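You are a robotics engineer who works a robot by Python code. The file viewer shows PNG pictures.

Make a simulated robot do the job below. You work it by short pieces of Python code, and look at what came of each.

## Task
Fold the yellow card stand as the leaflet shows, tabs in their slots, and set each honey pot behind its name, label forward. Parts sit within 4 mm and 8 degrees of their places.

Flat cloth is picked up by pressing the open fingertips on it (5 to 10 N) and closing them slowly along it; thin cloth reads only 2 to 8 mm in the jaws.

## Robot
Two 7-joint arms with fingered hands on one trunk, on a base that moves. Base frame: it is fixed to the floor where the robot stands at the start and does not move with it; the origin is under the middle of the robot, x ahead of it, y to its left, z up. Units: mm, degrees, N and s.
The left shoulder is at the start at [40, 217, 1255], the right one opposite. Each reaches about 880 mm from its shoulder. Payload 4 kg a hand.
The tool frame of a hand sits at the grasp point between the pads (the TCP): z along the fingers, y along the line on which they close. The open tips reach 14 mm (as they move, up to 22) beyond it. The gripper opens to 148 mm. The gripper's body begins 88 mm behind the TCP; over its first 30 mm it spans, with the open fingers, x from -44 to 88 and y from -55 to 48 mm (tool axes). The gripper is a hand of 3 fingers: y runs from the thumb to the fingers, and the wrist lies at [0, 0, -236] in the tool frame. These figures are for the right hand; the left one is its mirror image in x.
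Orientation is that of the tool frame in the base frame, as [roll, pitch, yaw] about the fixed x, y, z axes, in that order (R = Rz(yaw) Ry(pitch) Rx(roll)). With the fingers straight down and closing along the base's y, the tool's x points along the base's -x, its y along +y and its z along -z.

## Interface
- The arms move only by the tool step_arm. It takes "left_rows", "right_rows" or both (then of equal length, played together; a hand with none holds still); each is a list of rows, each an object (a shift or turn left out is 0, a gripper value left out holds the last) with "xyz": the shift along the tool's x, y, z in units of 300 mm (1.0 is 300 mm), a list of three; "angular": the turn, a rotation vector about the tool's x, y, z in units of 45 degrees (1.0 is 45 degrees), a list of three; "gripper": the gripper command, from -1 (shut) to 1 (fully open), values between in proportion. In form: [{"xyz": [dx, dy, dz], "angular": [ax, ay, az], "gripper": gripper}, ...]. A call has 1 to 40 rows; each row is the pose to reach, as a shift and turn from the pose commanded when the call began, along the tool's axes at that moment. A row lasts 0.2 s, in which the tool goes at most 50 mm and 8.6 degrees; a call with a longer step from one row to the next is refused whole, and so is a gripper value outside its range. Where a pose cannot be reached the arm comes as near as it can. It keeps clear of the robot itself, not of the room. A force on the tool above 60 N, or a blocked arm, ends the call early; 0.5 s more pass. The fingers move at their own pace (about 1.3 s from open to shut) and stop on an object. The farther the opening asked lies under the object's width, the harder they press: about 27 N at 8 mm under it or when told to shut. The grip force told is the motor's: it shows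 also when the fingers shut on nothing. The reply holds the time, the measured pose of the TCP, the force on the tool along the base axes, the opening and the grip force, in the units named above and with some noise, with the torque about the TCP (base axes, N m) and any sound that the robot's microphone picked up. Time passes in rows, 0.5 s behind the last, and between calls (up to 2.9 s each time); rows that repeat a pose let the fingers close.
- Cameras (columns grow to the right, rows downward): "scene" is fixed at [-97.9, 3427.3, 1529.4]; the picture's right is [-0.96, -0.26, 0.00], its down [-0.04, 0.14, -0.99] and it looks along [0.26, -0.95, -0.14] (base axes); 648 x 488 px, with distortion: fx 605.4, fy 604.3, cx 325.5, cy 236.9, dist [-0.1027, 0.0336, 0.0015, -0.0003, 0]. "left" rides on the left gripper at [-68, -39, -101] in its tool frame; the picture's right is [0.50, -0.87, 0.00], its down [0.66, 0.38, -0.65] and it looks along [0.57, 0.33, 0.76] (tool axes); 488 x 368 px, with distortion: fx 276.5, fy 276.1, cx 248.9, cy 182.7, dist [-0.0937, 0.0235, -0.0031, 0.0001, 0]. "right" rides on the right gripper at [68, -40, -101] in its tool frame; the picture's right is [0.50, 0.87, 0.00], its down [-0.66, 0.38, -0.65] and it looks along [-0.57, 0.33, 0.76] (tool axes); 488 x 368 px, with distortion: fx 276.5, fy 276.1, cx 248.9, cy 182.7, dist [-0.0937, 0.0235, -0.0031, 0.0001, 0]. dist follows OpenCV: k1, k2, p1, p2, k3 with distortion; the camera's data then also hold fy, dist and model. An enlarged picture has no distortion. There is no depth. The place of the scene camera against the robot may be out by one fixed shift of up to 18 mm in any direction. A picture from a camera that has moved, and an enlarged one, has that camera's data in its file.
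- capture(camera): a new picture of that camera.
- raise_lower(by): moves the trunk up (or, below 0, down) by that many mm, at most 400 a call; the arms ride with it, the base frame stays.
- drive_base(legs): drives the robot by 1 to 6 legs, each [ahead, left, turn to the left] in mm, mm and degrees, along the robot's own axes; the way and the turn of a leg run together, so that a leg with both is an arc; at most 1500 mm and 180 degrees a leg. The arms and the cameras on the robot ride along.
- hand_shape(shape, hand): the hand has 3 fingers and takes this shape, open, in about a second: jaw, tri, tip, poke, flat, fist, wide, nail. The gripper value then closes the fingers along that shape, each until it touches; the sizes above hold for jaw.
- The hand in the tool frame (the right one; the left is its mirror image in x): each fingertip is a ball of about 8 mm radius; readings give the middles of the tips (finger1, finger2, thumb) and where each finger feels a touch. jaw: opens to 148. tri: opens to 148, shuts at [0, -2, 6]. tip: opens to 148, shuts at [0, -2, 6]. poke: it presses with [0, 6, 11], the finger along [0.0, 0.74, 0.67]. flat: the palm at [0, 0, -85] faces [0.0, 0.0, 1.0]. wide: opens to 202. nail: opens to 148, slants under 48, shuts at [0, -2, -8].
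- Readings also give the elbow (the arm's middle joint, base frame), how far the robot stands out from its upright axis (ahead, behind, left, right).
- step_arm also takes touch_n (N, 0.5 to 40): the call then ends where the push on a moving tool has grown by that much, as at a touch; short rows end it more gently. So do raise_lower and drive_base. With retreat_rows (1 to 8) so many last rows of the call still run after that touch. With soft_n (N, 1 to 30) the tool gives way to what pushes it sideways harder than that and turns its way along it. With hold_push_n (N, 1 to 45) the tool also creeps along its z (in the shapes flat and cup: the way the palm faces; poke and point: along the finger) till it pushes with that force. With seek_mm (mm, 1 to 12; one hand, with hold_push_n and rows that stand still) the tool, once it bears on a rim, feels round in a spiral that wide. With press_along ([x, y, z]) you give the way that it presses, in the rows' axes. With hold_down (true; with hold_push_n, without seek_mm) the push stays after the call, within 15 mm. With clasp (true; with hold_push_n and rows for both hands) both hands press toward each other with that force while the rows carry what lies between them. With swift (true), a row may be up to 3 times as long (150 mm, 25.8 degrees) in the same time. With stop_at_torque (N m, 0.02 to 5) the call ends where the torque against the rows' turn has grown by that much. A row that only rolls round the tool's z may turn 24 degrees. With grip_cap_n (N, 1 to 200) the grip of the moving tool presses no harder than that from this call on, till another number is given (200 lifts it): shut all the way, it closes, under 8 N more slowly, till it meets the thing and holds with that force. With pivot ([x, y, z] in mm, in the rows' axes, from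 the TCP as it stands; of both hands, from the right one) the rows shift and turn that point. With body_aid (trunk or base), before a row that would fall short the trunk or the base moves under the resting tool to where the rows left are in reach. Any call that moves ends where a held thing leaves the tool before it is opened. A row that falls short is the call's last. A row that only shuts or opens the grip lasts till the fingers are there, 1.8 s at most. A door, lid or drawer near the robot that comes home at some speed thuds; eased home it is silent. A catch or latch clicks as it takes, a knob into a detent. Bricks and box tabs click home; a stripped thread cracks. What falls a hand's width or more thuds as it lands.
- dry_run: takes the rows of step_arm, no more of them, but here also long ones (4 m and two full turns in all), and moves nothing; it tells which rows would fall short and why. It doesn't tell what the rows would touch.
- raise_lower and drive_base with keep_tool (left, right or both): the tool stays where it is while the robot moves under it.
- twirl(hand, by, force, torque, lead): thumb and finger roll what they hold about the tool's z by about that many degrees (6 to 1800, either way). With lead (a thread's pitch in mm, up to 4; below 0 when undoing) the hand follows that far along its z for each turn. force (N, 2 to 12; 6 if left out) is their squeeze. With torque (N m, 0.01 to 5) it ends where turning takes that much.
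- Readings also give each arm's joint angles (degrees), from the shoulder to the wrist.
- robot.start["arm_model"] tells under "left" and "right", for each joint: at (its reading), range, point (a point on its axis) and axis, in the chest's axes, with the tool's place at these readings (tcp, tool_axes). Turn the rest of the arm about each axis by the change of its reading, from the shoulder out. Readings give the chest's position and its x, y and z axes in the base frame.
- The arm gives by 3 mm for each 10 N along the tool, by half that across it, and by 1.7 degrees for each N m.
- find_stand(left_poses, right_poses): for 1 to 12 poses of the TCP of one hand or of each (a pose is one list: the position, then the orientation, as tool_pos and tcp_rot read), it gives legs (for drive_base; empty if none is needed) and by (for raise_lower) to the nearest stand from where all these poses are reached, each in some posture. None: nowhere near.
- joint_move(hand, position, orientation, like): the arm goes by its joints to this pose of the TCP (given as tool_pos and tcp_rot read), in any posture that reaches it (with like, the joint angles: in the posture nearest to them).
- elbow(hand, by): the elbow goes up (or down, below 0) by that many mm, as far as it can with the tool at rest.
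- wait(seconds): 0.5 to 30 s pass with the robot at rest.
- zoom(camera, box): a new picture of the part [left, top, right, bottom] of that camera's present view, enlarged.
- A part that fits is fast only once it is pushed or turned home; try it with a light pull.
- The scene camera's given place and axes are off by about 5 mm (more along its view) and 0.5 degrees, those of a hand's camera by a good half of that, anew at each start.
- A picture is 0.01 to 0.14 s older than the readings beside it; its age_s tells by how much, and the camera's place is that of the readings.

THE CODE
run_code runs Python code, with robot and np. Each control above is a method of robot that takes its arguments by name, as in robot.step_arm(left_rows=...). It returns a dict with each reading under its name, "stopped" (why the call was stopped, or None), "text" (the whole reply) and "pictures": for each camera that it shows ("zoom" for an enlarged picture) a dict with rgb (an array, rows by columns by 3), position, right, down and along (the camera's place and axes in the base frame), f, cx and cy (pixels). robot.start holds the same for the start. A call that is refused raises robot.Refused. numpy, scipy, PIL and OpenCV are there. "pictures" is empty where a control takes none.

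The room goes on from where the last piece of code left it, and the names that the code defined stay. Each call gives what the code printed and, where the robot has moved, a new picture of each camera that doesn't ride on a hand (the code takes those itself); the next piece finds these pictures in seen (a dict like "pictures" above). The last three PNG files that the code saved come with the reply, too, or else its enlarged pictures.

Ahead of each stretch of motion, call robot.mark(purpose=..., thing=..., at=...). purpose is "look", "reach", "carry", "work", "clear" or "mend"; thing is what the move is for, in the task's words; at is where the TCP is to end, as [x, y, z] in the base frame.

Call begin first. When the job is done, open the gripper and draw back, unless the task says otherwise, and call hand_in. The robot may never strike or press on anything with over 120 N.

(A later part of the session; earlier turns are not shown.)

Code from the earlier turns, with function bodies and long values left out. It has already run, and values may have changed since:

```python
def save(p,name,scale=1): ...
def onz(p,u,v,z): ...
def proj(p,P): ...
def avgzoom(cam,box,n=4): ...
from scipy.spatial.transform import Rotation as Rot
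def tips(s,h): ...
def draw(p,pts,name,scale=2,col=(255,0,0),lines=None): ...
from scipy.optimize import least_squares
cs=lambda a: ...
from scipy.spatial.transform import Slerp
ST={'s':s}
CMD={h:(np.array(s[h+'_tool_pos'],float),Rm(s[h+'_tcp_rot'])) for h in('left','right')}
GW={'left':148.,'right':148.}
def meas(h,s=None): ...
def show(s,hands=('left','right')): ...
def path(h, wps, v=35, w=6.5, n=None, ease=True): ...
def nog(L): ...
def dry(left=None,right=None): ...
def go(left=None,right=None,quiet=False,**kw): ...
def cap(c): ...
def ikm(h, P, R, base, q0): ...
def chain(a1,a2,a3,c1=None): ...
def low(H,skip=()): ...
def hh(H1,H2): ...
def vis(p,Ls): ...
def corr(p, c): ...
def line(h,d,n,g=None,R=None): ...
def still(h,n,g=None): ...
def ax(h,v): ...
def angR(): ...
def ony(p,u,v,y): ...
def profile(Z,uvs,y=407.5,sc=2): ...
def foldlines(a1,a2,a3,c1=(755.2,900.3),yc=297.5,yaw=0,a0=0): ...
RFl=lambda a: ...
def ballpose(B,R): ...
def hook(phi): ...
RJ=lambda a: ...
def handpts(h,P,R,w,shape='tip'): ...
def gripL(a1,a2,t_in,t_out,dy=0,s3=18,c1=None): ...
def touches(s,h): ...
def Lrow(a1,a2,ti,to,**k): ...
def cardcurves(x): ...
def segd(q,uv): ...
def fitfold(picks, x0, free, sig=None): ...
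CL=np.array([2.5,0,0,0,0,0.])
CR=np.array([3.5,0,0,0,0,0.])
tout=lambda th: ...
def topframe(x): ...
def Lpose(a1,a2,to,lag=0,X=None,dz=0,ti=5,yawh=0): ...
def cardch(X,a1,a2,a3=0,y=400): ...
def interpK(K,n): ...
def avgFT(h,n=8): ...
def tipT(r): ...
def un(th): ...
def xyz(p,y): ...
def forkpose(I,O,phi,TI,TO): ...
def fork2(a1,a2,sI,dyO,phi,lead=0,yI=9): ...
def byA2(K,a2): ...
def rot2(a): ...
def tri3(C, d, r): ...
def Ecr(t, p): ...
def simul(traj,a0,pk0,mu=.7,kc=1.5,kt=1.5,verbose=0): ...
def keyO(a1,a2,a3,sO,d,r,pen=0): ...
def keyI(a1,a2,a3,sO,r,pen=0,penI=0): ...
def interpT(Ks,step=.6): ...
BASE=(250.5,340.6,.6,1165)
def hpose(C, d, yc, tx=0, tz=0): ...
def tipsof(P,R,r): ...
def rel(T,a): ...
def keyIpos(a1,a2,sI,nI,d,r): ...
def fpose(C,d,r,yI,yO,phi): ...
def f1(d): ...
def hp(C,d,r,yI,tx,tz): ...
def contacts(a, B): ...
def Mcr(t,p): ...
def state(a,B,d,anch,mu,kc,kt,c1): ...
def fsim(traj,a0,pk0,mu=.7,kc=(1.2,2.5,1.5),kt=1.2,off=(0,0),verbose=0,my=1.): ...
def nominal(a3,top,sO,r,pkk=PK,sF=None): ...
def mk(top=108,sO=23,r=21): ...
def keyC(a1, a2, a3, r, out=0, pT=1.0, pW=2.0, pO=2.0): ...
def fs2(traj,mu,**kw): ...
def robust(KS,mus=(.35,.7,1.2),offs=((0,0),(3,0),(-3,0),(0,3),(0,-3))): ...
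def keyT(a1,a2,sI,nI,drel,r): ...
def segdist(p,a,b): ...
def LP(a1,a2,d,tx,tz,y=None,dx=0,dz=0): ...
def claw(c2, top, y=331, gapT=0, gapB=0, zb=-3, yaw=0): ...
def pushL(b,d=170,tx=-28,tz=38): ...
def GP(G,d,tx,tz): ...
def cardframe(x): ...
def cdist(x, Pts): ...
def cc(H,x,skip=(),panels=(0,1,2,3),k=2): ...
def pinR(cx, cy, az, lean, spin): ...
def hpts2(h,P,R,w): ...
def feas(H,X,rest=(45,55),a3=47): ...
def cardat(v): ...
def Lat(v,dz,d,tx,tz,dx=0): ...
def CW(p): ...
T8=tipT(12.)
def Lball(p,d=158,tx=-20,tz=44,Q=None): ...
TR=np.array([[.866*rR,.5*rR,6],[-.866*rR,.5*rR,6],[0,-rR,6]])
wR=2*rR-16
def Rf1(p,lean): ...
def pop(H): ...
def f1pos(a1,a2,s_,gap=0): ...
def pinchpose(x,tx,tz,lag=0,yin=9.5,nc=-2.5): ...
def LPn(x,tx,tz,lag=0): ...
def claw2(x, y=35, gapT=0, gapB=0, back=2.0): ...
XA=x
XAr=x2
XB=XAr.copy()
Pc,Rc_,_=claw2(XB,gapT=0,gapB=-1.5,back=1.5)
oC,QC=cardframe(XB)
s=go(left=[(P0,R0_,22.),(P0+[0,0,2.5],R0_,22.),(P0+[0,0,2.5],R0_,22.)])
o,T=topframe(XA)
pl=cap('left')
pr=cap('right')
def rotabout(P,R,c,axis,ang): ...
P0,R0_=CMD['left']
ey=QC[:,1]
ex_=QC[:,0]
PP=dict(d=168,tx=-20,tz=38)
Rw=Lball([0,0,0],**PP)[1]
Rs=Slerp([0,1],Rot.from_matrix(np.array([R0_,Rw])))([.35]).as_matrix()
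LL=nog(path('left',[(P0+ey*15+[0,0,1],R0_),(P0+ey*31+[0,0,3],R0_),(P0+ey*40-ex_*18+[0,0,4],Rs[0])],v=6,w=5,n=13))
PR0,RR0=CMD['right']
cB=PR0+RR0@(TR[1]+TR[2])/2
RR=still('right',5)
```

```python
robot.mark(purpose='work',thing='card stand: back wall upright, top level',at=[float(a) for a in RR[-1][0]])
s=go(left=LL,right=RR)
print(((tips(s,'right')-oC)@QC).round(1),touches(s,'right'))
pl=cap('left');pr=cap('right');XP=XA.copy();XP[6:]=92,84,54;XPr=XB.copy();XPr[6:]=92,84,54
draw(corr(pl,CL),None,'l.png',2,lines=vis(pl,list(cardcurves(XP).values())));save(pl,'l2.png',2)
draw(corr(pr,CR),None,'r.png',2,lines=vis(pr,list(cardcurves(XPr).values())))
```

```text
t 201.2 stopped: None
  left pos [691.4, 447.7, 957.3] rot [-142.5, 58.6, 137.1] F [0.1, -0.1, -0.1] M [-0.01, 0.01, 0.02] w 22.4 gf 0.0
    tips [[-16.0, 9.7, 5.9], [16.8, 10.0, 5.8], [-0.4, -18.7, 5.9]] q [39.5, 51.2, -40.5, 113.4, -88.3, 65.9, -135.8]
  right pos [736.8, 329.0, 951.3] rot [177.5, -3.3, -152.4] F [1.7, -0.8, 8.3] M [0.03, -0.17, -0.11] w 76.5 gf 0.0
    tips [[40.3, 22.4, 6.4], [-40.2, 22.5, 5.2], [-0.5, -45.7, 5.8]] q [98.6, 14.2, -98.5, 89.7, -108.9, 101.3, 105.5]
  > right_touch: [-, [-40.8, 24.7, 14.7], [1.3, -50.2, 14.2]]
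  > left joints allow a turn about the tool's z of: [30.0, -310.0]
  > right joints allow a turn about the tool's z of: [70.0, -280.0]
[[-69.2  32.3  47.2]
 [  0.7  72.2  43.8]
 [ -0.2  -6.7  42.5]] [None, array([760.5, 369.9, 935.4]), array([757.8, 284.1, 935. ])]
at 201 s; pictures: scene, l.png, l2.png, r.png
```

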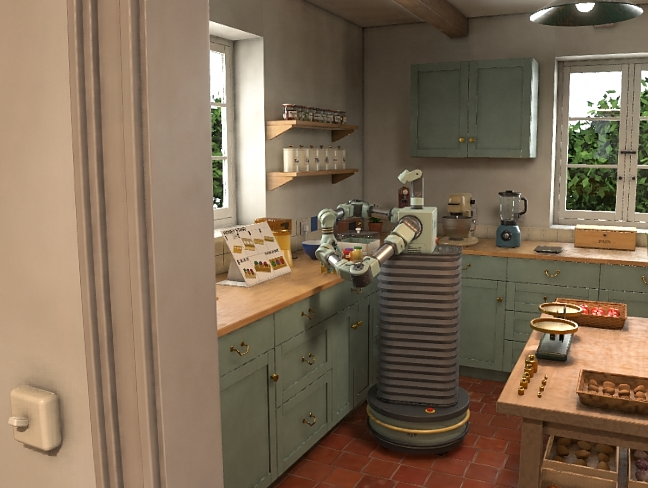

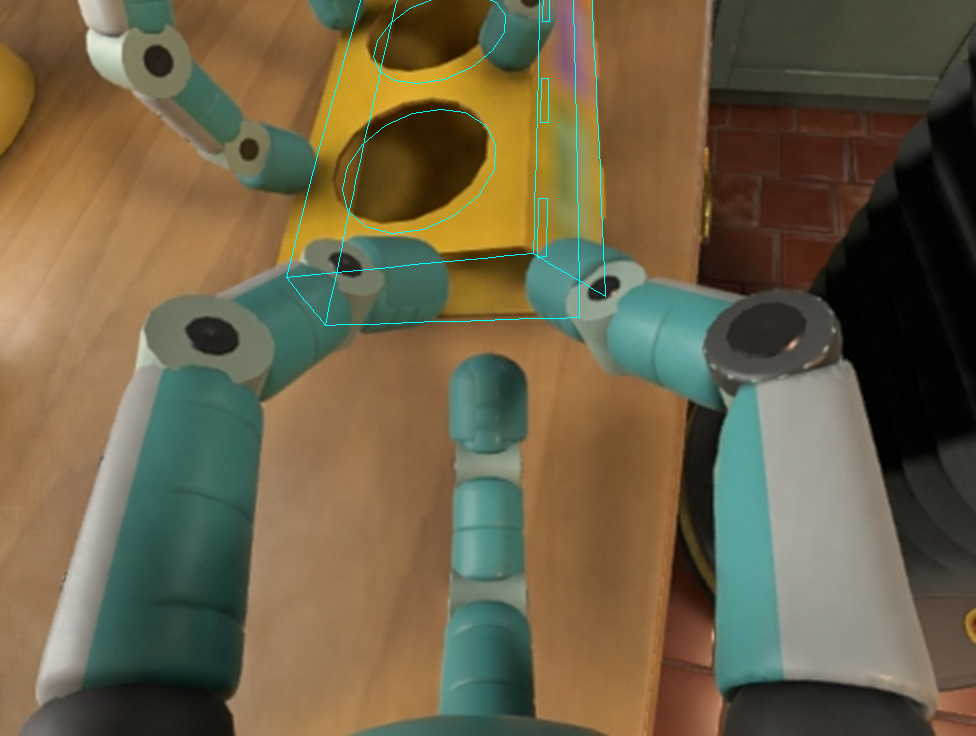

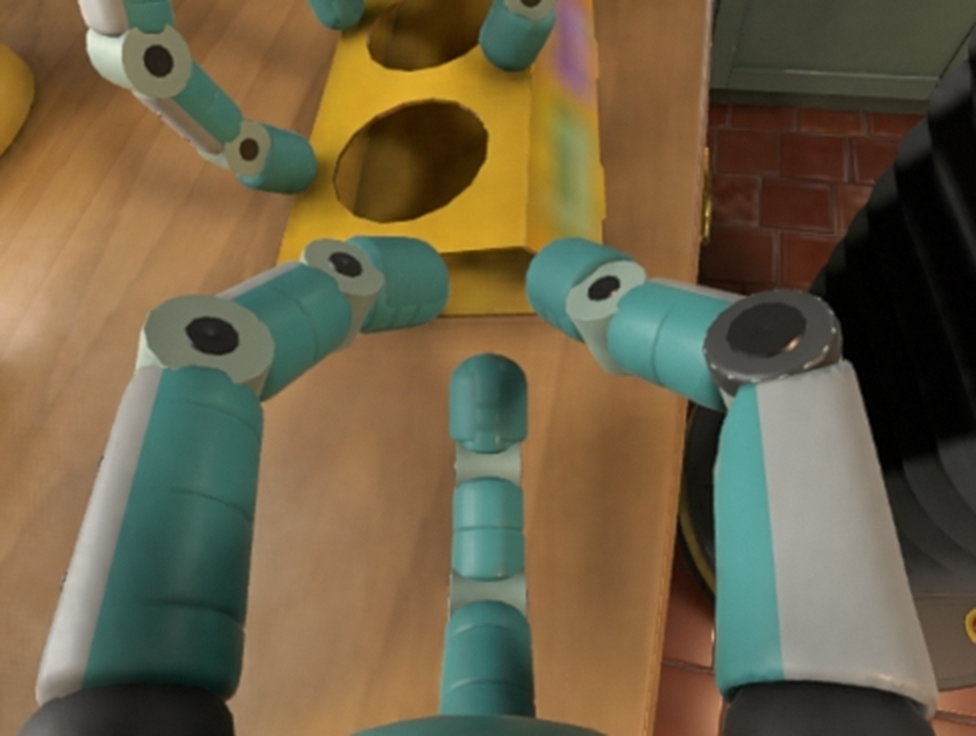

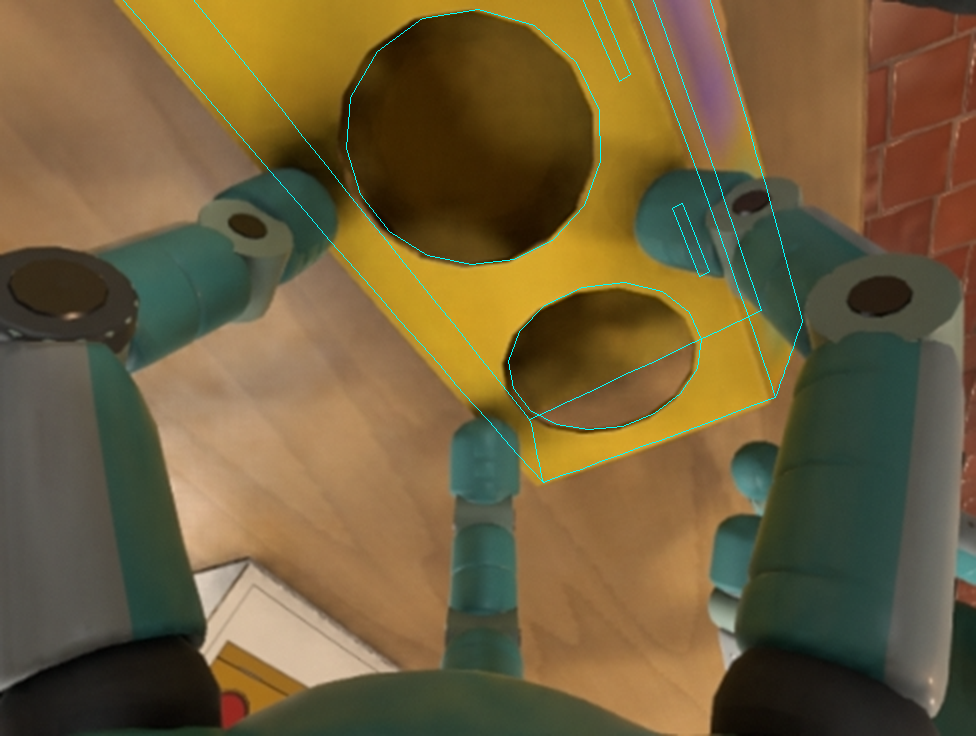

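```python
XP=np.array([761.2,296.8,901,-1.9,0,0,89,87,52.]);oC,QC=cardframe(XP)
def wallball(x,s_,gap=0,y=96):
    o,Q=cardframe(x);ch=chain(*x[6:],(0,0));u,n=un(sum(x[6:]));return o+Q@xyz(ch[2]+u*s_-n*(7.9+gap),y)
HRn=handpts('right',*meas('right'),wR);q0=np.array(ST['s']['left_joint angles'])
for PP in(dict(d=168,tx=-20,tz=38),dict(d=172,tx=-26,tz=42),dict(d=165,tx=-28,tz=44)):
    for a3,s_,gap in((52,25,7),(70,23,0),(94,21,0)):
        x=XP.copy();x[8]=a3
        if a3>90: x[7]=90.5;x[8]=90
        P,R,_=Lball(wallball(x,s_,gap),**PP);H=handpts('left',P,R,8);q,e,el=ikm('left',P,R,BASE,q0)
        print(PP,a3,P.round(0),cc(H,x,k=2,panels=(2,3),skip=('fA2',)),low(H)[:2],hh(H,HRn)[0],q.round(0),round(e))
```

```text
{'d': 168, 'tx': -20, 'tz': 38} 52 [647. 394. 940.] [(6.1, 'fA1', 3), (14.8, 'fA1', 2)] [('fA2', 21.5), ('th2', 23.3)] 45.3 [  55.   53.  -66.  135. -127.   55. -124.] 0
{'d': 168, 'tx': -20, 'tz': 38} 70 [658. 394. 931.] [(-0.8, 'fA1', 3), (8.9, 'fB2', 3)] [('fA2', 12.4), ('th2', 14.1)] 40.9 [  51.   51.  -62.  132. -126.   57. -129.] 0
{'d': 168, 'tx': -20, 'tz': 38} 94 [666. 393. 923.] [(-1.9, 'fA1', 3), (2.4, 'fB2', 3)] [('fA2', 4.3), ('th2', 6.0)] 39.6 [  52.   51.  -65.  130. -125.   54. -130.] 0
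{'d': 172, 'tx': -26, 'tz': 42} 52 [646. 393. 939.] [(7.8, 'fA1', 3), (15.4, 'fA1', 2)] [('th2', 21.3), ('fA2', 21.7)] 44.8 [  53.   50.  -63.  139. -139.   65. -122.] 0
{'d': 172, 'tx': -26, 'tz': 42} 70 [657. 393. 930.] [(0.1, 'fA1', 3), (8.7, 'fA1', 2)] [('th2', 12.1), ('fA2', 12.5)] 40.3 [  54.   50.  -66.  136. -138.   61. -122.] 0
{'d': 172, 'tx': -26, 'tz': 42} 94 [666. 392. 922.] [(-1.6, 'fA1', 3), (3.1, 'fB2', 3)] [('th2', 4.0), ('fA2', 4.4)] 38.8 [  54.   50.  -67.  134. -137.   60. -123.] 0
{'d': 165, 'tx': -28, 'tz': 44} 52 [647. 392. 940.] [(8.8, 'fA1', 3), (17.2, 'fA1', 2)] [('fA2', 21.7), ('th2', 23.0)] 42.9 [  48.   47.  -56.  140. -143.   75. -119.] 0
{'d': 165, 'tx': -28, 'tz': 44} 70 [658. 392. 931.] [(1.3, 'fA1', 3), (6.5, 'fB2', 3)] [('fA2', 12.5), ('th2', 13.9)] 38.7 [  50.   48.  -60.  137. -141.   70. -118.] 0
{'d': 165, 'tx': -28, 'tz': 44} 94 [667. 391. 922.] [(-0.4, 'fA1', 3), (0.3, 'fB2', 3)] [('fA2', 4.4), ('th2', 5.8)] 37.5 [  50.   47.  -61.  135. -141.   68. -119.] 0
at 201 s; pictures: none, as the robot has not moved
```

```python
PP=dict(d=170,tx=-26,tz=42)
Pa,Ra,_=Lball(wallball(XP,25,7,99),**PP);P0,R0_=CMD['left'];GW['left']=22.
Rs=Slerp([0,1],Rot.from_matrix(np.array([R0_,Ra])))([.8]).as_matrix()
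LL=path('left',[(Pa+QC@[0,26,8],Rs[0],8),(Pa,Ra,8)],v=12,w=5.5,n=12)
q=q0
for a in LL:
    H=handpts('left',*a);q,e,el=ikm('left',a[0],a[1],BASE,q);print(a[0].round(0),cc(H,XP,k=1),low(H)[0],round(q[3]),round(e))
assert min(cc(handpts('left',*a),XP,k=1)[0][0] for a in LL)>3
robot.mark(purpose='reach',thing='card stand: front wall',at=[float(a) for a in Pa])
s=go(left=LL);show(s,['right'])
print(((tips(s,'left')-oC)@QC).round(1),touches(s,'left'))
pl=cap('left')
draw(corr(pl,CL),None,'l.png',2,lines=vis(pl,list(cardcurves(XP).values())));save(pl,'l2.png',2)
```

```text
[687. 446. 956.] [(27.7, 'th2', 2)] ('fA0', 21.2) 115 0
[680. 445. 956.] [(28.4, 'fB2', 2)] ('fA0', 23.4) 118 0
[673. 444. 955.] [(26.1, 'fB2', 2)] ('fA0', 25.7) 120 0
[666. 441. 954.] [(24.0, 'fB2', 2)] ('fA1', 27.1) 123 0
[659. 438. 953.] [(23.2, 'fB2', 2)] ('fA1', 28.2) 127 0
[654. 434. 951.] [(23.4, 'fB2', 2)] ('fA2', 28.8) 130 0
[650. 429. 950.] [(20.6, 'fA2', 3)] ('fA2', 28.6) 132 0
[648. 424. 948.] [(17.4, 'fA2', 3)] ('fA2', 28.2) 135 0
[647. 419. 946.] [(13.7, 'fA2', 3)] ('fA2', 27.3) 136 0
[647. 412. 944.] [(9.1, 'fA2', 3)] ('fA2', 25.6) 137 0
[647. 404. 942.] [(6.4, 'fA2', 3)] ('fA2', 23.6) 138 0
[647. 396. 939.] [(4.7, 'fA2', 3)] ('fA2', 21.7) 139 0
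t 204.1 stopped: None
  left pos [644.8, 397.2, 940.7] rot [148.6, 42.9, 72.2] F [1.1, 0.5, -0.6] M [0.02, 0.0, 0.04] w 8.4 gf 0.0
    tips [[-10.2, 5.7, 6.4], [10.3, 6.7, 5.8], [-0.6, -12.4, 6.4]] q [47.5, 48.6, -55.3, 139.8, -139.4, 70.6, -124.4]
  > right_touch: [[41.9, 20.0, 16.5], [-39.9, 24.2, 15.1], [2.8, -51.2, 14.9]]
  > left joints allow a turn about the tool's z of: [110.0, -340.0]
t 204.1 stopped: None
  right pos [737.8, 330.2, 952.7] rot [177.4, -3.7, -152.1] F [0.4, -0.4, 7.4] M [0.0, -0.11, 0.07] w 75.9 gf 0.1
    tips [[40.3, 22.4, 6.4], [-38.9, 22.6, 6.1], [0.2, -47.5, 5.9]] q [98.7, 14.0, -98.6, 89.5, -108.8, 101.5, 105.2]
  > right_touch: [[41.9, 20.0, 16.5], [-39.9, 24.2, 15.1], [2.8, -51.2, 14.9]]
  > left joints allow a turn about the tool's z of: [110.0, -340.0]
[[-114.3   85.4   44.8]
 [-109.5  100.4   31.6]
 [-129.    90.2   31.4]] None
at 204 s; pictures: scene, l.png, l2.png
```

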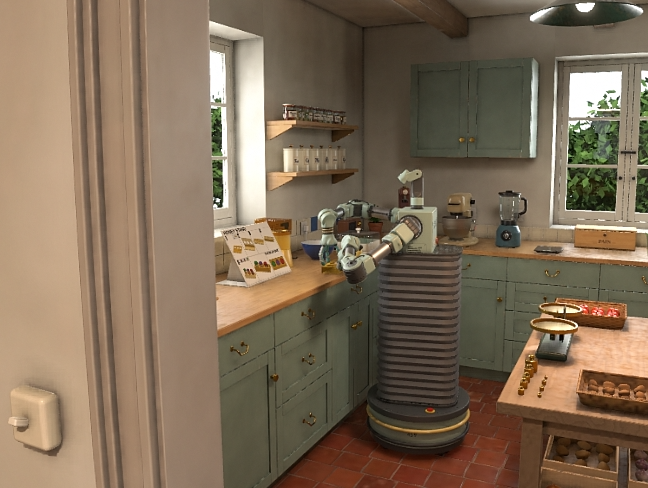

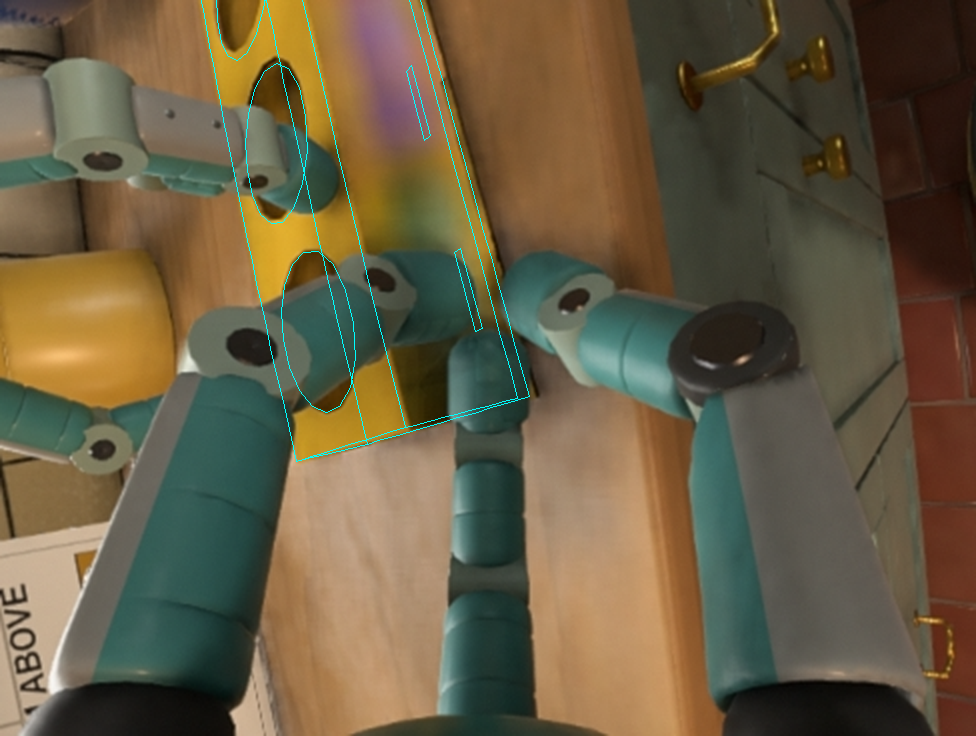

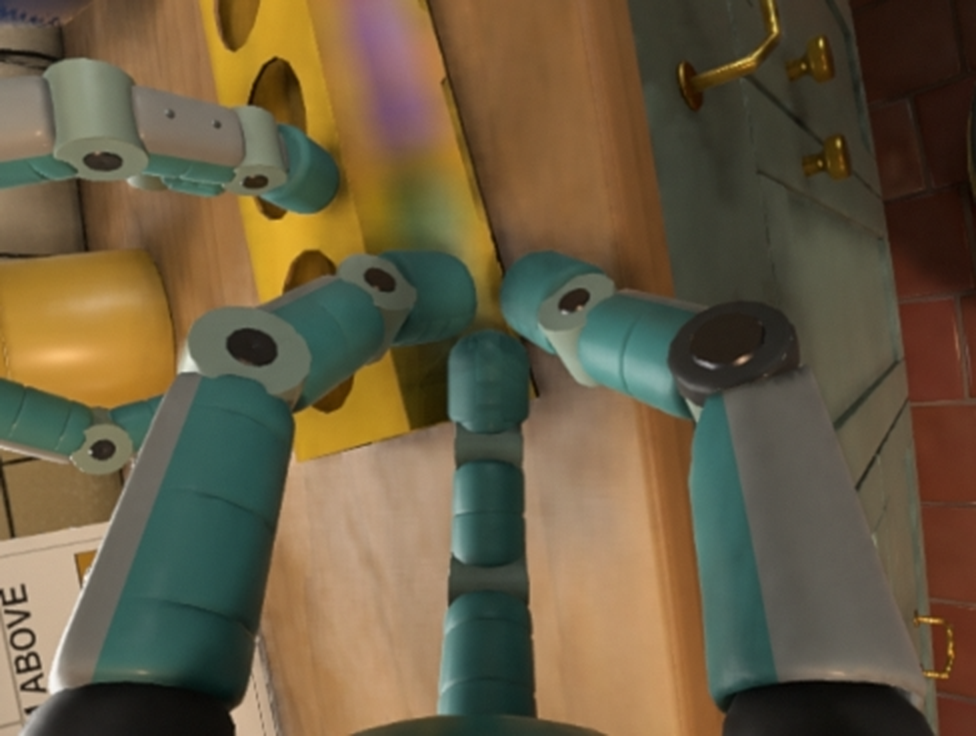

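```python
import inspect
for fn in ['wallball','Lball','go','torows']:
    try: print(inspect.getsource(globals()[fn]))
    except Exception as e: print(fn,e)
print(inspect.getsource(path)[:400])
pL=cap('left');pR=cap('right');pS=cap('scene')
C=cardcurves(XP)
draw(corr(pL,CL),None,'l.png',2,lines=vis(corr(pL,CL),list(C.values())))
draw(corr(pR,CR),None,'r.png',2,lines=vis(corr(pR,CR),list(C.values())))
draw(pL,None,'l0.png',2)
```

```text
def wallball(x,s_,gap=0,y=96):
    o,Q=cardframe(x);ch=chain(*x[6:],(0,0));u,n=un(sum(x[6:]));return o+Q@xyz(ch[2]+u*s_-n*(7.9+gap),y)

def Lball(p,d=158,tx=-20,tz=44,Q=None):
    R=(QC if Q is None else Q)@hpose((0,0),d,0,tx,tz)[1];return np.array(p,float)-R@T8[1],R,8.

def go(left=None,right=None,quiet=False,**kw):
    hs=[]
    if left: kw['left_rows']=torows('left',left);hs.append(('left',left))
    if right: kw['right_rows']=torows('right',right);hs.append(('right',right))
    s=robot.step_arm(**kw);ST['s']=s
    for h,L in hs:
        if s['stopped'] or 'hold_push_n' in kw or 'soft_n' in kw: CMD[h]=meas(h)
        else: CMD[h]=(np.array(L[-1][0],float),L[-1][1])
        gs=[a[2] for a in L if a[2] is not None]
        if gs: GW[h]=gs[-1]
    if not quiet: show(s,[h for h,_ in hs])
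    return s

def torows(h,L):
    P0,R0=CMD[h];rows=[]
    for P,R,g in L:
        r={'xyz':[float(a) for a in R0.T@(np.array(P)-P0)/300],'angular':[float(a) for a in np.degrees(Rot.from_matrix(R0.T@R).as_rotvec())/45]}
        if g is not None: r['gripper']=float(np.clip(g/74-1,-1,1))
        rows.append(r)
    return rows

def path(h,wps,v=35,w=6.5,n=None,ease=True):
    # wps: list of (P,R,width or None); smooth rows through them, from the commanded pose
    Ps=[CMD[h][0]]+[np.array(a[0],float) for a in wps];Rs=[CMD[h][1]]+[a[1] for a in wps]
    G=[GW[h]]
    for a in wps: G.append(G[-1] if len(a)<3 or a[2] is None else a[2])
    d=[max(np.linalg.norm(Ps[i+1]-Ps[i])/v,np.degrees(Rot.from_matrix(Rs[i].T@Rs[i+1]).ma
at 204 s; pictures: l.png, r.png, l0.png
```

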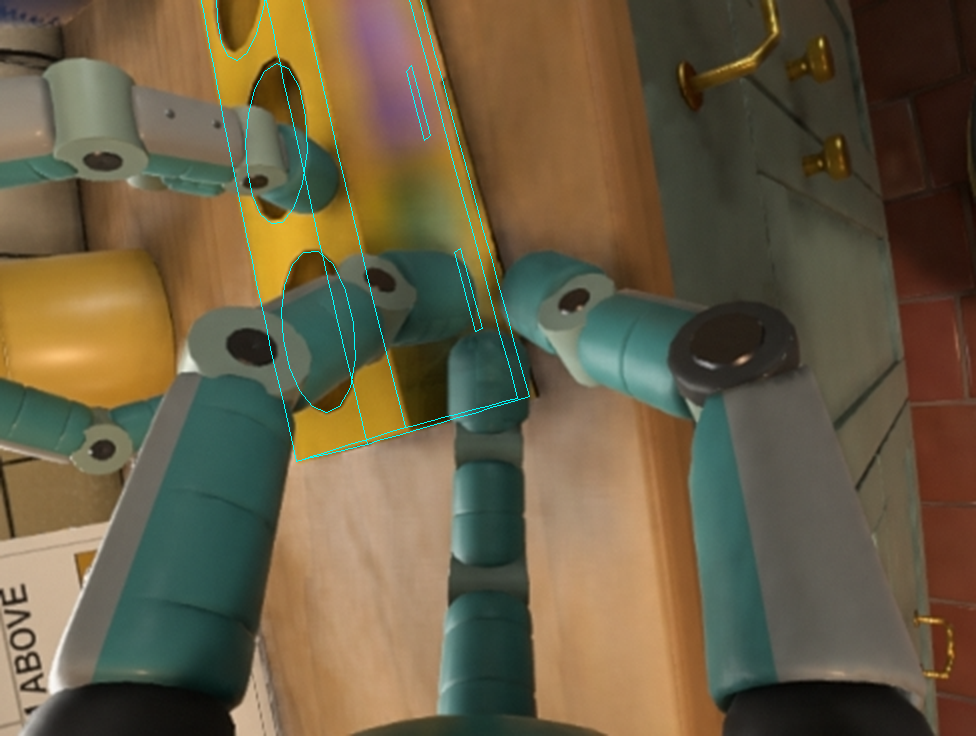

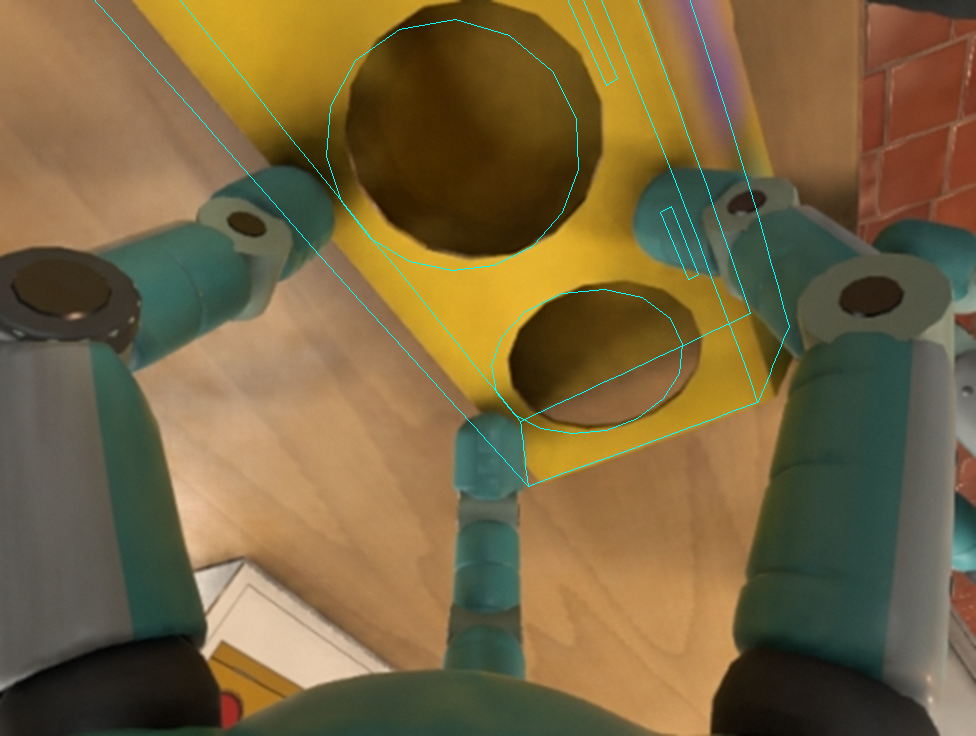

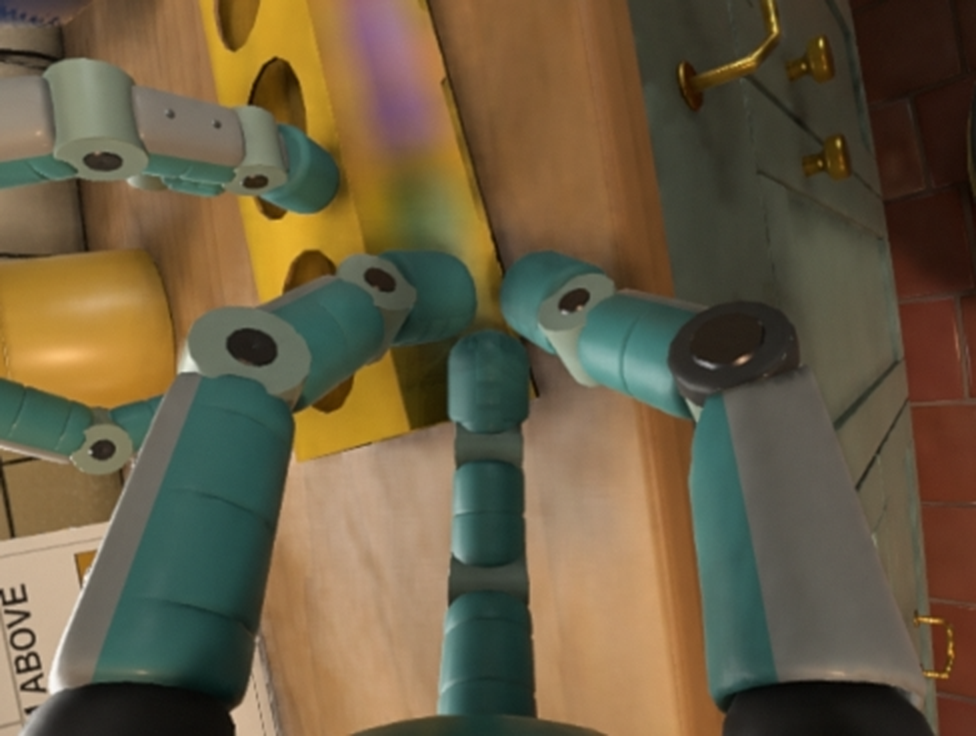

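```python
s=ST['s']
print('ball now',QC.T@(CMD['left'][0]+CMD['left'][1]@T8[1]-oC))
wp=[]
for a3,s_,gap in((52,25,0.5),(62,24.5,0),(72,23.5,0),(82,22.5,0),(92,21.5,0)):
    x=XP.copy();x[8]=a3
    b=wallball(x,s_,gap,100);P,R,_=Lball(b,**PP);H=handpts('left',P,R,8)
    print(a3,(QC.T@(b-oC)).round(1),'low',round(float((H[1][:,2]-H[2]).min()-900),1),cc(H,x,k=4),hh(H,handpts('right',*meas('right'),76)) if 'hh' in globals() else '')
    wp.append((P,R,None))
L=nog(path('left',wp,v=6))
print(len(L));dry(left=L)
```

```text
ball now [-108.23   99.     29.65]
52 [-103.4  100.    25.3] low 17.3 [(-1.8, 'fA2', 3), (4.9, 'fA1', 3), (12.3, 'fB2', 3), (13.8, 'fA1', 2)] (45.7, 'fB2', 'fA2')
62 [-100.1  100.    21.7] low 13.7 [(-2.3, 'fA2', 3), (3.9, 'fA1', 3), (10.0, 'fB2', 3), (12.5, 'fA2', 0)] (44.6, 'fB2', 'fA2')
72 [-96.6 100.   19.4] low 11.5 [(-2.4, 'fA2', 3), (3.3, 'fA1', 3), (7.9, 'fB2', 3), (9.8, 'fA2', 0)] (43.4, 'fB2', 'fA2')
82 [-92.8 100.   17.9] low 9.9 [(-2.6, 'fA2', 3), (2.7, 'fA1', 3), (5.4, 'fB2', 3), (7.3, 'fB2', 2)] (42.2, 'fB2', 'fA2')
92 [-89.1 100.   17. ] low 9.1 [(-3.1, 'fA2', 3), (2.2, 'fA1', 3), (2.8, 'fB2', 3), (3.5, 'fB2', 2)] (41.0, 'fB2', 'fA2')
6
every row is in reach
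left fingertips at the last pose, as now bent (base frame): [[670.0, 386.0, 932.0], [675.0, 400.0, 919.0], [656.0, 392.0, 918.0]]
at 204 s; pictures: scene
```

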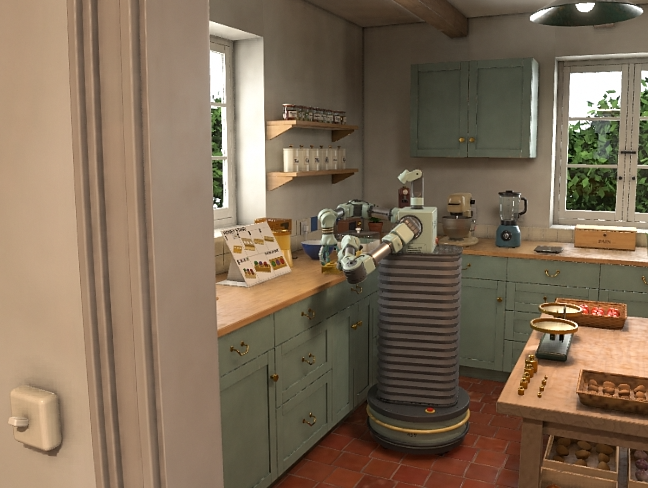

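```python
wp=[]
for a3,s_,gap in((52,25,0.5),(62,24.5,0),(72,23.5,0),(82,23,0),(91,22.5,0)):
    x=XP.copy();x[8]=a3
    b=wallball(x,s_,gap,100);P,R,_=Lball(b,**PP);wp.append((P,R,None))
robot.mark(purpose='work',thing='front wall of the card stand',at=[float(a) for a in wp[-1][0]])
L=nog(path('left',wp,v=4));L+=[L[-1]]*2
s=go(left=L);show(s,['right'])
print('ball',[(QC.T@(t-oC)).round(1) for t in tips(s,'left')],touches(s,'left'))
print('R tips',[(QC.T@(t-oC)).round(1) for t in tips(s,'right')],touches(s,'right'))
pL=cap('left');pR=cap('right')
X1=XP.copy();X1[8]=91;C=cardcurves(X1)
draw(corr(pL,CL),None,'l.png',2,lines=vis(corr(pL,CL),list(C.values())))
draw(corr(pR,CR),None,'r.png',2)
draw(pL,None,'l0.png',2)
```

```text
t 206.8 stopped: None
  left pos [663.1, 395.6, 927.3] rot [148.6, 42.9, 72.3] F [-2.7, 0.3, 2.7] M [0.0, 0.01, 0.03] w 7.9 gf 0.0
    tips [[-10.2, 5.7, 6.4], [8.8, 6.5, 5.9], [-0.6, -12.4, 6.4]] q [46.8, 48.0, -56.0, 135.4, -137.8, 67.9, -127.5]
  > left_mean force: [-3.44, 1.34, 2.23]
  > left_touch: [-, [21.1, 16.6, 1.6], -]
  > right_mean force: [2.44, -0.34, 5.66]
  > right_touch: [-, [-42.7, 20.4, 15.1], [-5.1, -49.2, 13.5]]
  > left joints allow a turn about the tool's z of: [110.0, -350.0]
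t 206.8 stopped: None
  right pos [737.5, 329.9, 951.0] rot [177.4, -3.3, -152.4] F [2.1, 0.5, 4.5] M [0.05, -0.17, -0.05] w 75.8 gf 0.1
    tips [[40.3, 22.4, 6.4], [-40.1, 24.6, 5.8], [0.3, -45.6, 5.8]] q [98.5, 14.1, -98.5, 89.6, -109.0, 101.3, 105.4]
  > left_mean force: [-3.44, 1.34, 2.23]
  > left_touch: [-, [21.1, 16.6, 1.6], -]
  > right_mean force: [2.44, -0.34, 5.66]
  > right_touch: [-, [-42.7, 20.4, 15.1], [-5.1, -49.2, 13.5]]
  > left joints allow a turn about the tool's z of: [110.0, -350.0]
ball [array([-95.9,  84.4,  31.4]), array([-91.6,  98.3,  19.1]), array([-110.6,   89.2,   18. ])] [None, array([683.6, 410.5, 918.3]), None]
R tips [array([-71.2,  32.1,  47. ]), array([-2.4, 73.5, 43. ]), array([-3.1, -7.5, 42.2])] [None, array([764.8, 367.9, 934.4]), array([763.7, 288.8, 935. ])]
at 207 s; pictures: scene, l.png, r.png, l0.png
```

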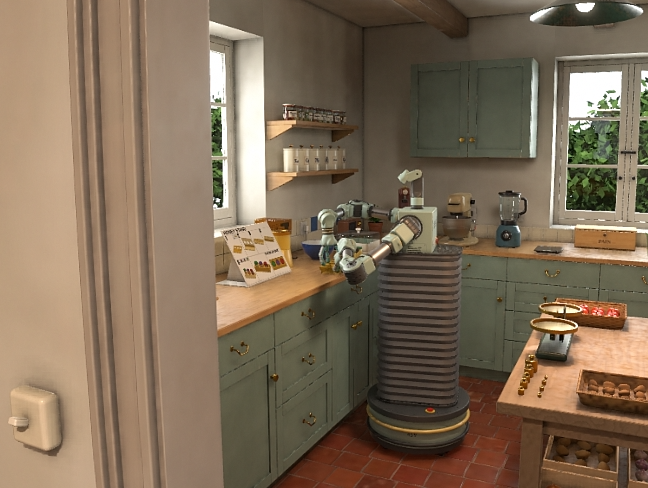

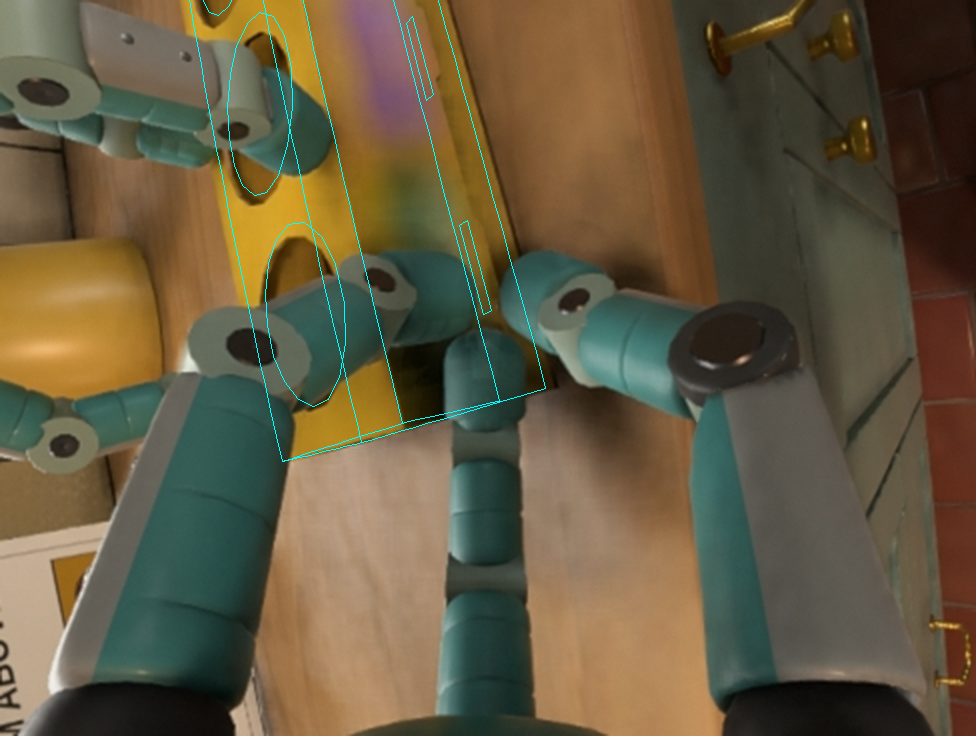

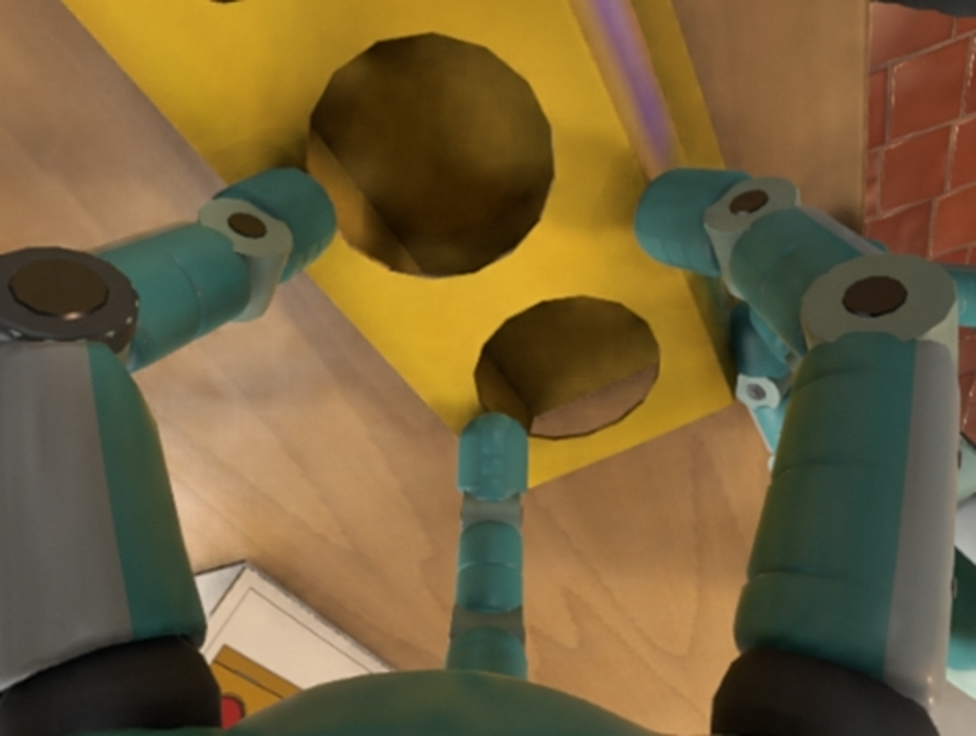

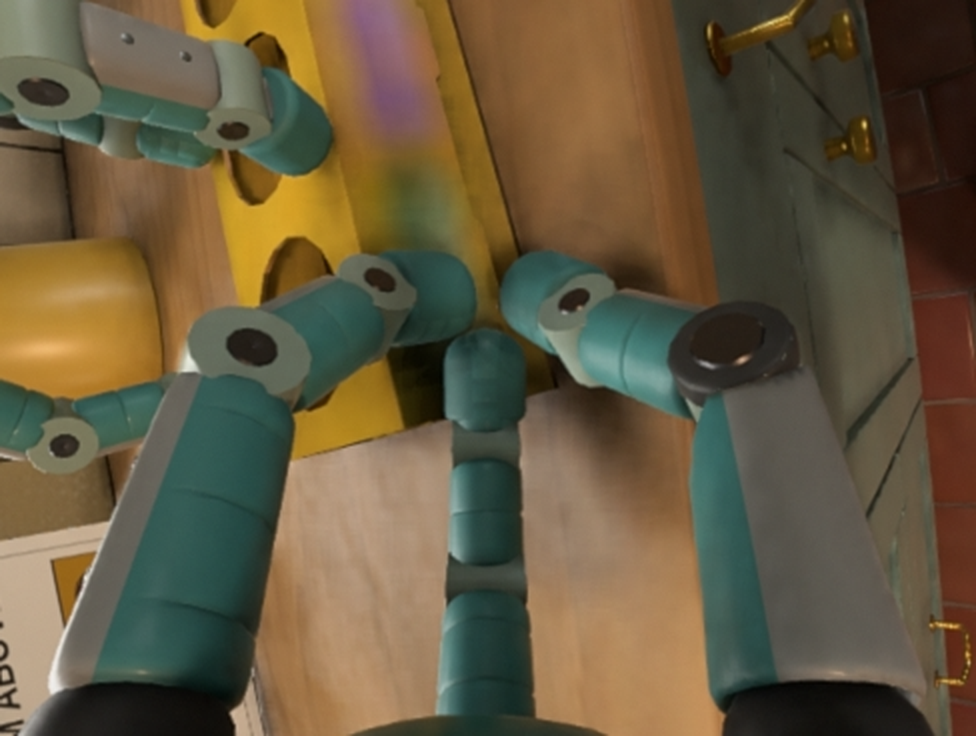

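```python
zL=avgzoom('left',[150,0,310,130],4);zL2=avgzoom('left',[130,120,300,250],4);zR=avgzoom('right',[240,0,400,120],4)
print(zL['rgb'].shape,zL2['rgb'].shape,zR['rgb'].shape)
def enh(p,g=1.6):
    q=dict(p);q['rgb']=np.clip(255*(p['rgb']/255.)**(1/g),0,255).astype(np.uint8);return q
draw(enh(zL,1.3),None,'a.png',2);draw(enh(zL2,1.6),None,'b.png',2);draw(enh(zR,1.3),None,'c.png',2)
```

```text
(372, 488, 3) (372, 488, 3) (372, 488, 3)
at 208 s; pictures: a.png, b.png, c.png
```

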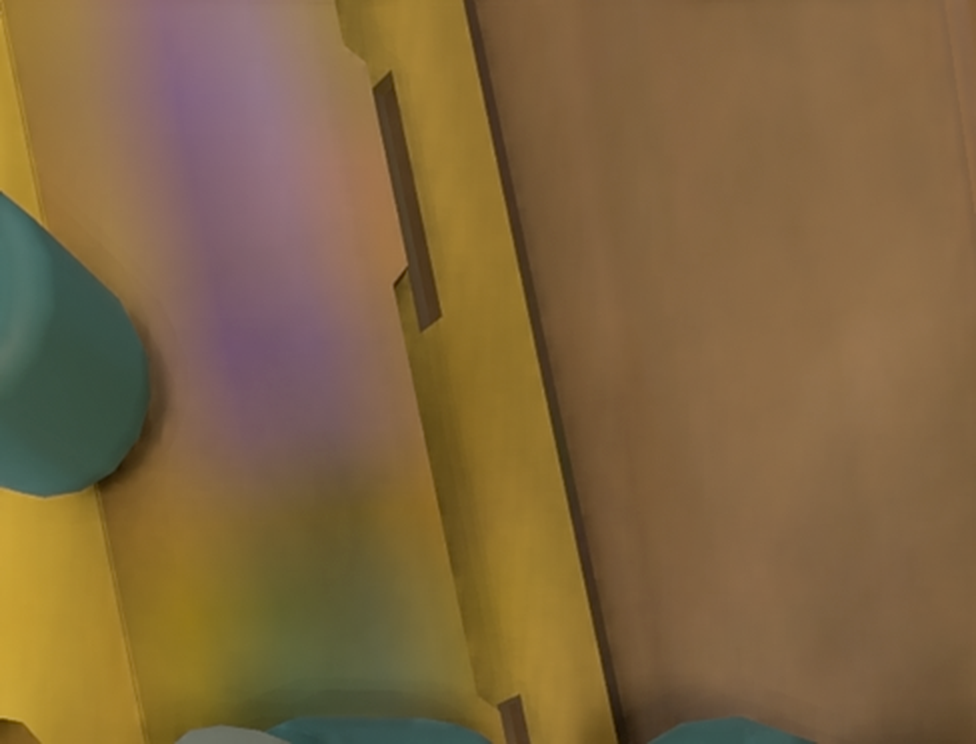

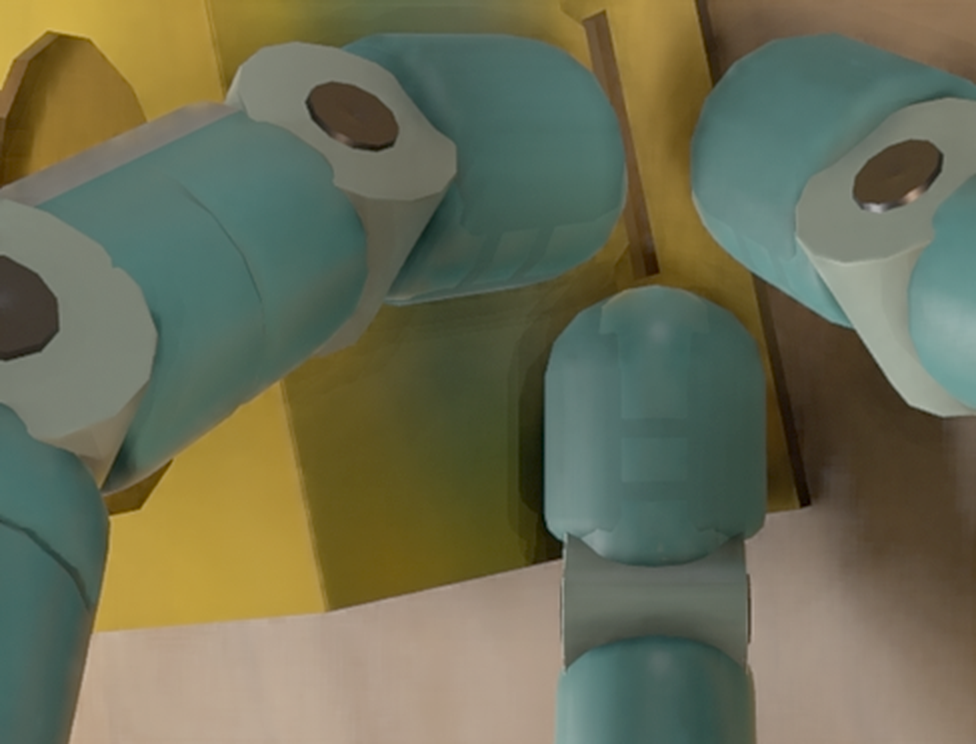

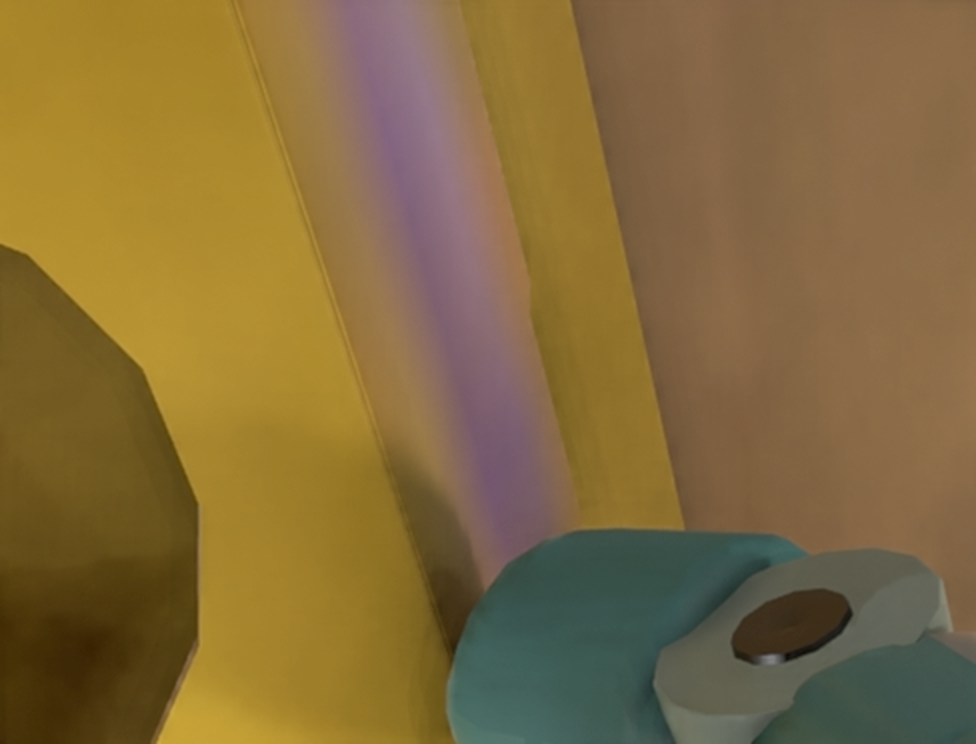

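```python
zc=corr(zL,CL)
def px(u,v,sc=2): return np.array([u/sc-.5,v/sc-.5])
sl=[onz(zc,*px(*a),901.7) if len(inspect.signature(onz).parameters)==4 else onz(zc,px(*a),901.7) for a in[(375,90),(390,70),(441,316),(422,331),(498,702),(520,695),(467,0),(613,744)]]
for a in sl: print((QC.T@(a-oC)).round(1))
print('cam',(QC.T@(zc['position']-oC)).round(1))
S=np.array([QC.T@(a-oC) for a in sl]);yc=S[:4,1].mean();print('slot yc',yc,'x',S[:4,0].mean())
def f(v):
    x,z,hw,xr,zr,hr=v
    P=[CW([x,yc-hw,z]),CW([x,yc+hw,z]),CW([xr,yc-hr,zr]),CW([xr,yc+hr,zr])]
    return (proj(zc,np.array(P))-np.array([px(365,63),px(408,265),px(345,45),px(395,287)])).ravel()
o=least_squares(f,[-81,3,11,-81,5,13]);print(o.x.round(1),o.fun.round(1))
```

```text
[-85.4  -6.9   0.7]
[-88.3  -7.1   0.7]
[-86.1  20.9   0.7]
[-82.9  20.6   0.7]
[-79.5  62.6   0.7]
[-82.9  63.2   0.7]
[-100.9   -5.5    0.7]
[-93.4  73.1   0.7]
cam [-187.   115.4  116.3]
slot yc 6.884495654547985 x -85.68858984561716
[-89.3   6.4  11.6 -88.3   7.9  13.8] [-2.7  0.7  2.7 -0.7 -3.5  0.9  3.5 -0.9]
at 208 s; pictures: none, as the robot has not moved
```

```python
pLc=corr(pL,CL);pRc=corr(pR,CR);z1=corr(zL,CL);z2=corr(zL2,CL);z3=corr(zR,CR)
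PKL=[(pLc,2,[('c2',195,0),('c2',216,200),('c2',233,295),('tL',300,458),('tL+c3',405,426),('hL',262,300),('hL',265,270),('hL',285,240),('hL',303,236),('hL',325,255),('hM',247,40),('hM',262,32),('hM',282,55),('hM',230,180),('hM',250,205),('hM',275,190),('hR',200,15),('hR',212,28),('hR',232,12)]),
 (z1,2,[('c0',467,0),('c0',613,744),('c3',5,30),('c3',100,500),('c3',143,735),('c4',335,0),('c4',395,287),('c4',476,695),('sM',375,90),('sM',390,70),('sM',441,316),('sM',422,331),('sL',498,702),('sL',520,695)]),
 (z2,2,[('c0',697,0),('c0+bL',800,507),('c3',205,0),('c3+tL',327,608),('tL',95,632),('fL',560,560),('sL',585,18),('sL',606,11),('sL',659,272),('sL',635,278)])]
PKR=[(pRc,2,[('hM',430,33),('hM',552,150),('hM',430,277),('hM',308,140),('hL',578,296),('hL',660,360),('hL',555,438),('hL',475,378),('c2',62,0),('c2',220,178),('c2',310,272),('c2',455,432),('tL',530,488),('tL+c3',735,402),('c1',315,132),('c1',420,272),('c1+bL',533,415),('bL',645,367)]),
 (z3,2,[('c3',237,0),('c3',400,495),('c3',445,645),('c4',460,0),('c4',540,350),('c4',577,525),('c0',571,0),('c0',685,528)])]
for nm,PK in(('L',PKL),('R',PKR),('LR',PKL+PKR)):
    x,r=fitfold(PK,X1,[0,1,3,6,7,8]);print(nm,x.round(1),np.sqrt((r**2).mean()).round(2),'top',(x[6]+x[7]).round(1),'c4',chain(*x[6:],(0,0))[3].round(1))
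    x,r=fitfold(PK,X1,[0,1,2,3,4,5,6,7,8],sig=[20,20,2,10,1,1,20,20,20]);print(nm,x.round(1),np.sqrt((r**2).mean()).round(2),'top',(x[6]+x[7]).round(1),'c4',chain(*x[6:],(0,0))[3].round(1))
    if nm=='L': xl=x
    if nm=='R': xr=x
draw(pLc,None,'l.png',2,lines=vis(pLc,list(cardcurves(xl).values())))
draw(pRc,None,'r.png',2,lines=vis(pRc,list(cardcurves(xr).values())))
draw(z1,None,'a.png',2,lines=vis(z1,list(cardcurves(xl).values())))
```

```text
L [756.9 297.1 901.   -6.4   0.    0.   72.3 102.4  67.9] 4.48 top 174.7 c4 [-85.9   9.7]
L [756.5 297.4 901.4  -6.3   0.2  -0.   72.  102.9  68.9] 4.1 top 175.0 c4 [-85.2   9. ]
R [753.6 295.1 901.   -2.4   0.    0.   65.6 112.6  63.4] 3.41 top 178.2 c4 [-83.2   3.6]
R [753.7 295.2 900.9  -2.4  -0.    0.1  65.6 112.4  63.5] 2.97 top 178.0 c4 [-83.2   3.9]
LR [756.4 296.3 901.   -6.    0.    0.   68.  107.   63.2] 5.75 top 175.0 c4 [-85.8   9.7]
LR [754.7 296.3 901.1  -6.1  -0.3  -1.6  66.7 109.3  63.9] 5.28 top 176.0 c4 [-84.4   7.4]
at 208 s; pictures: l.png, r.png, a.png
```

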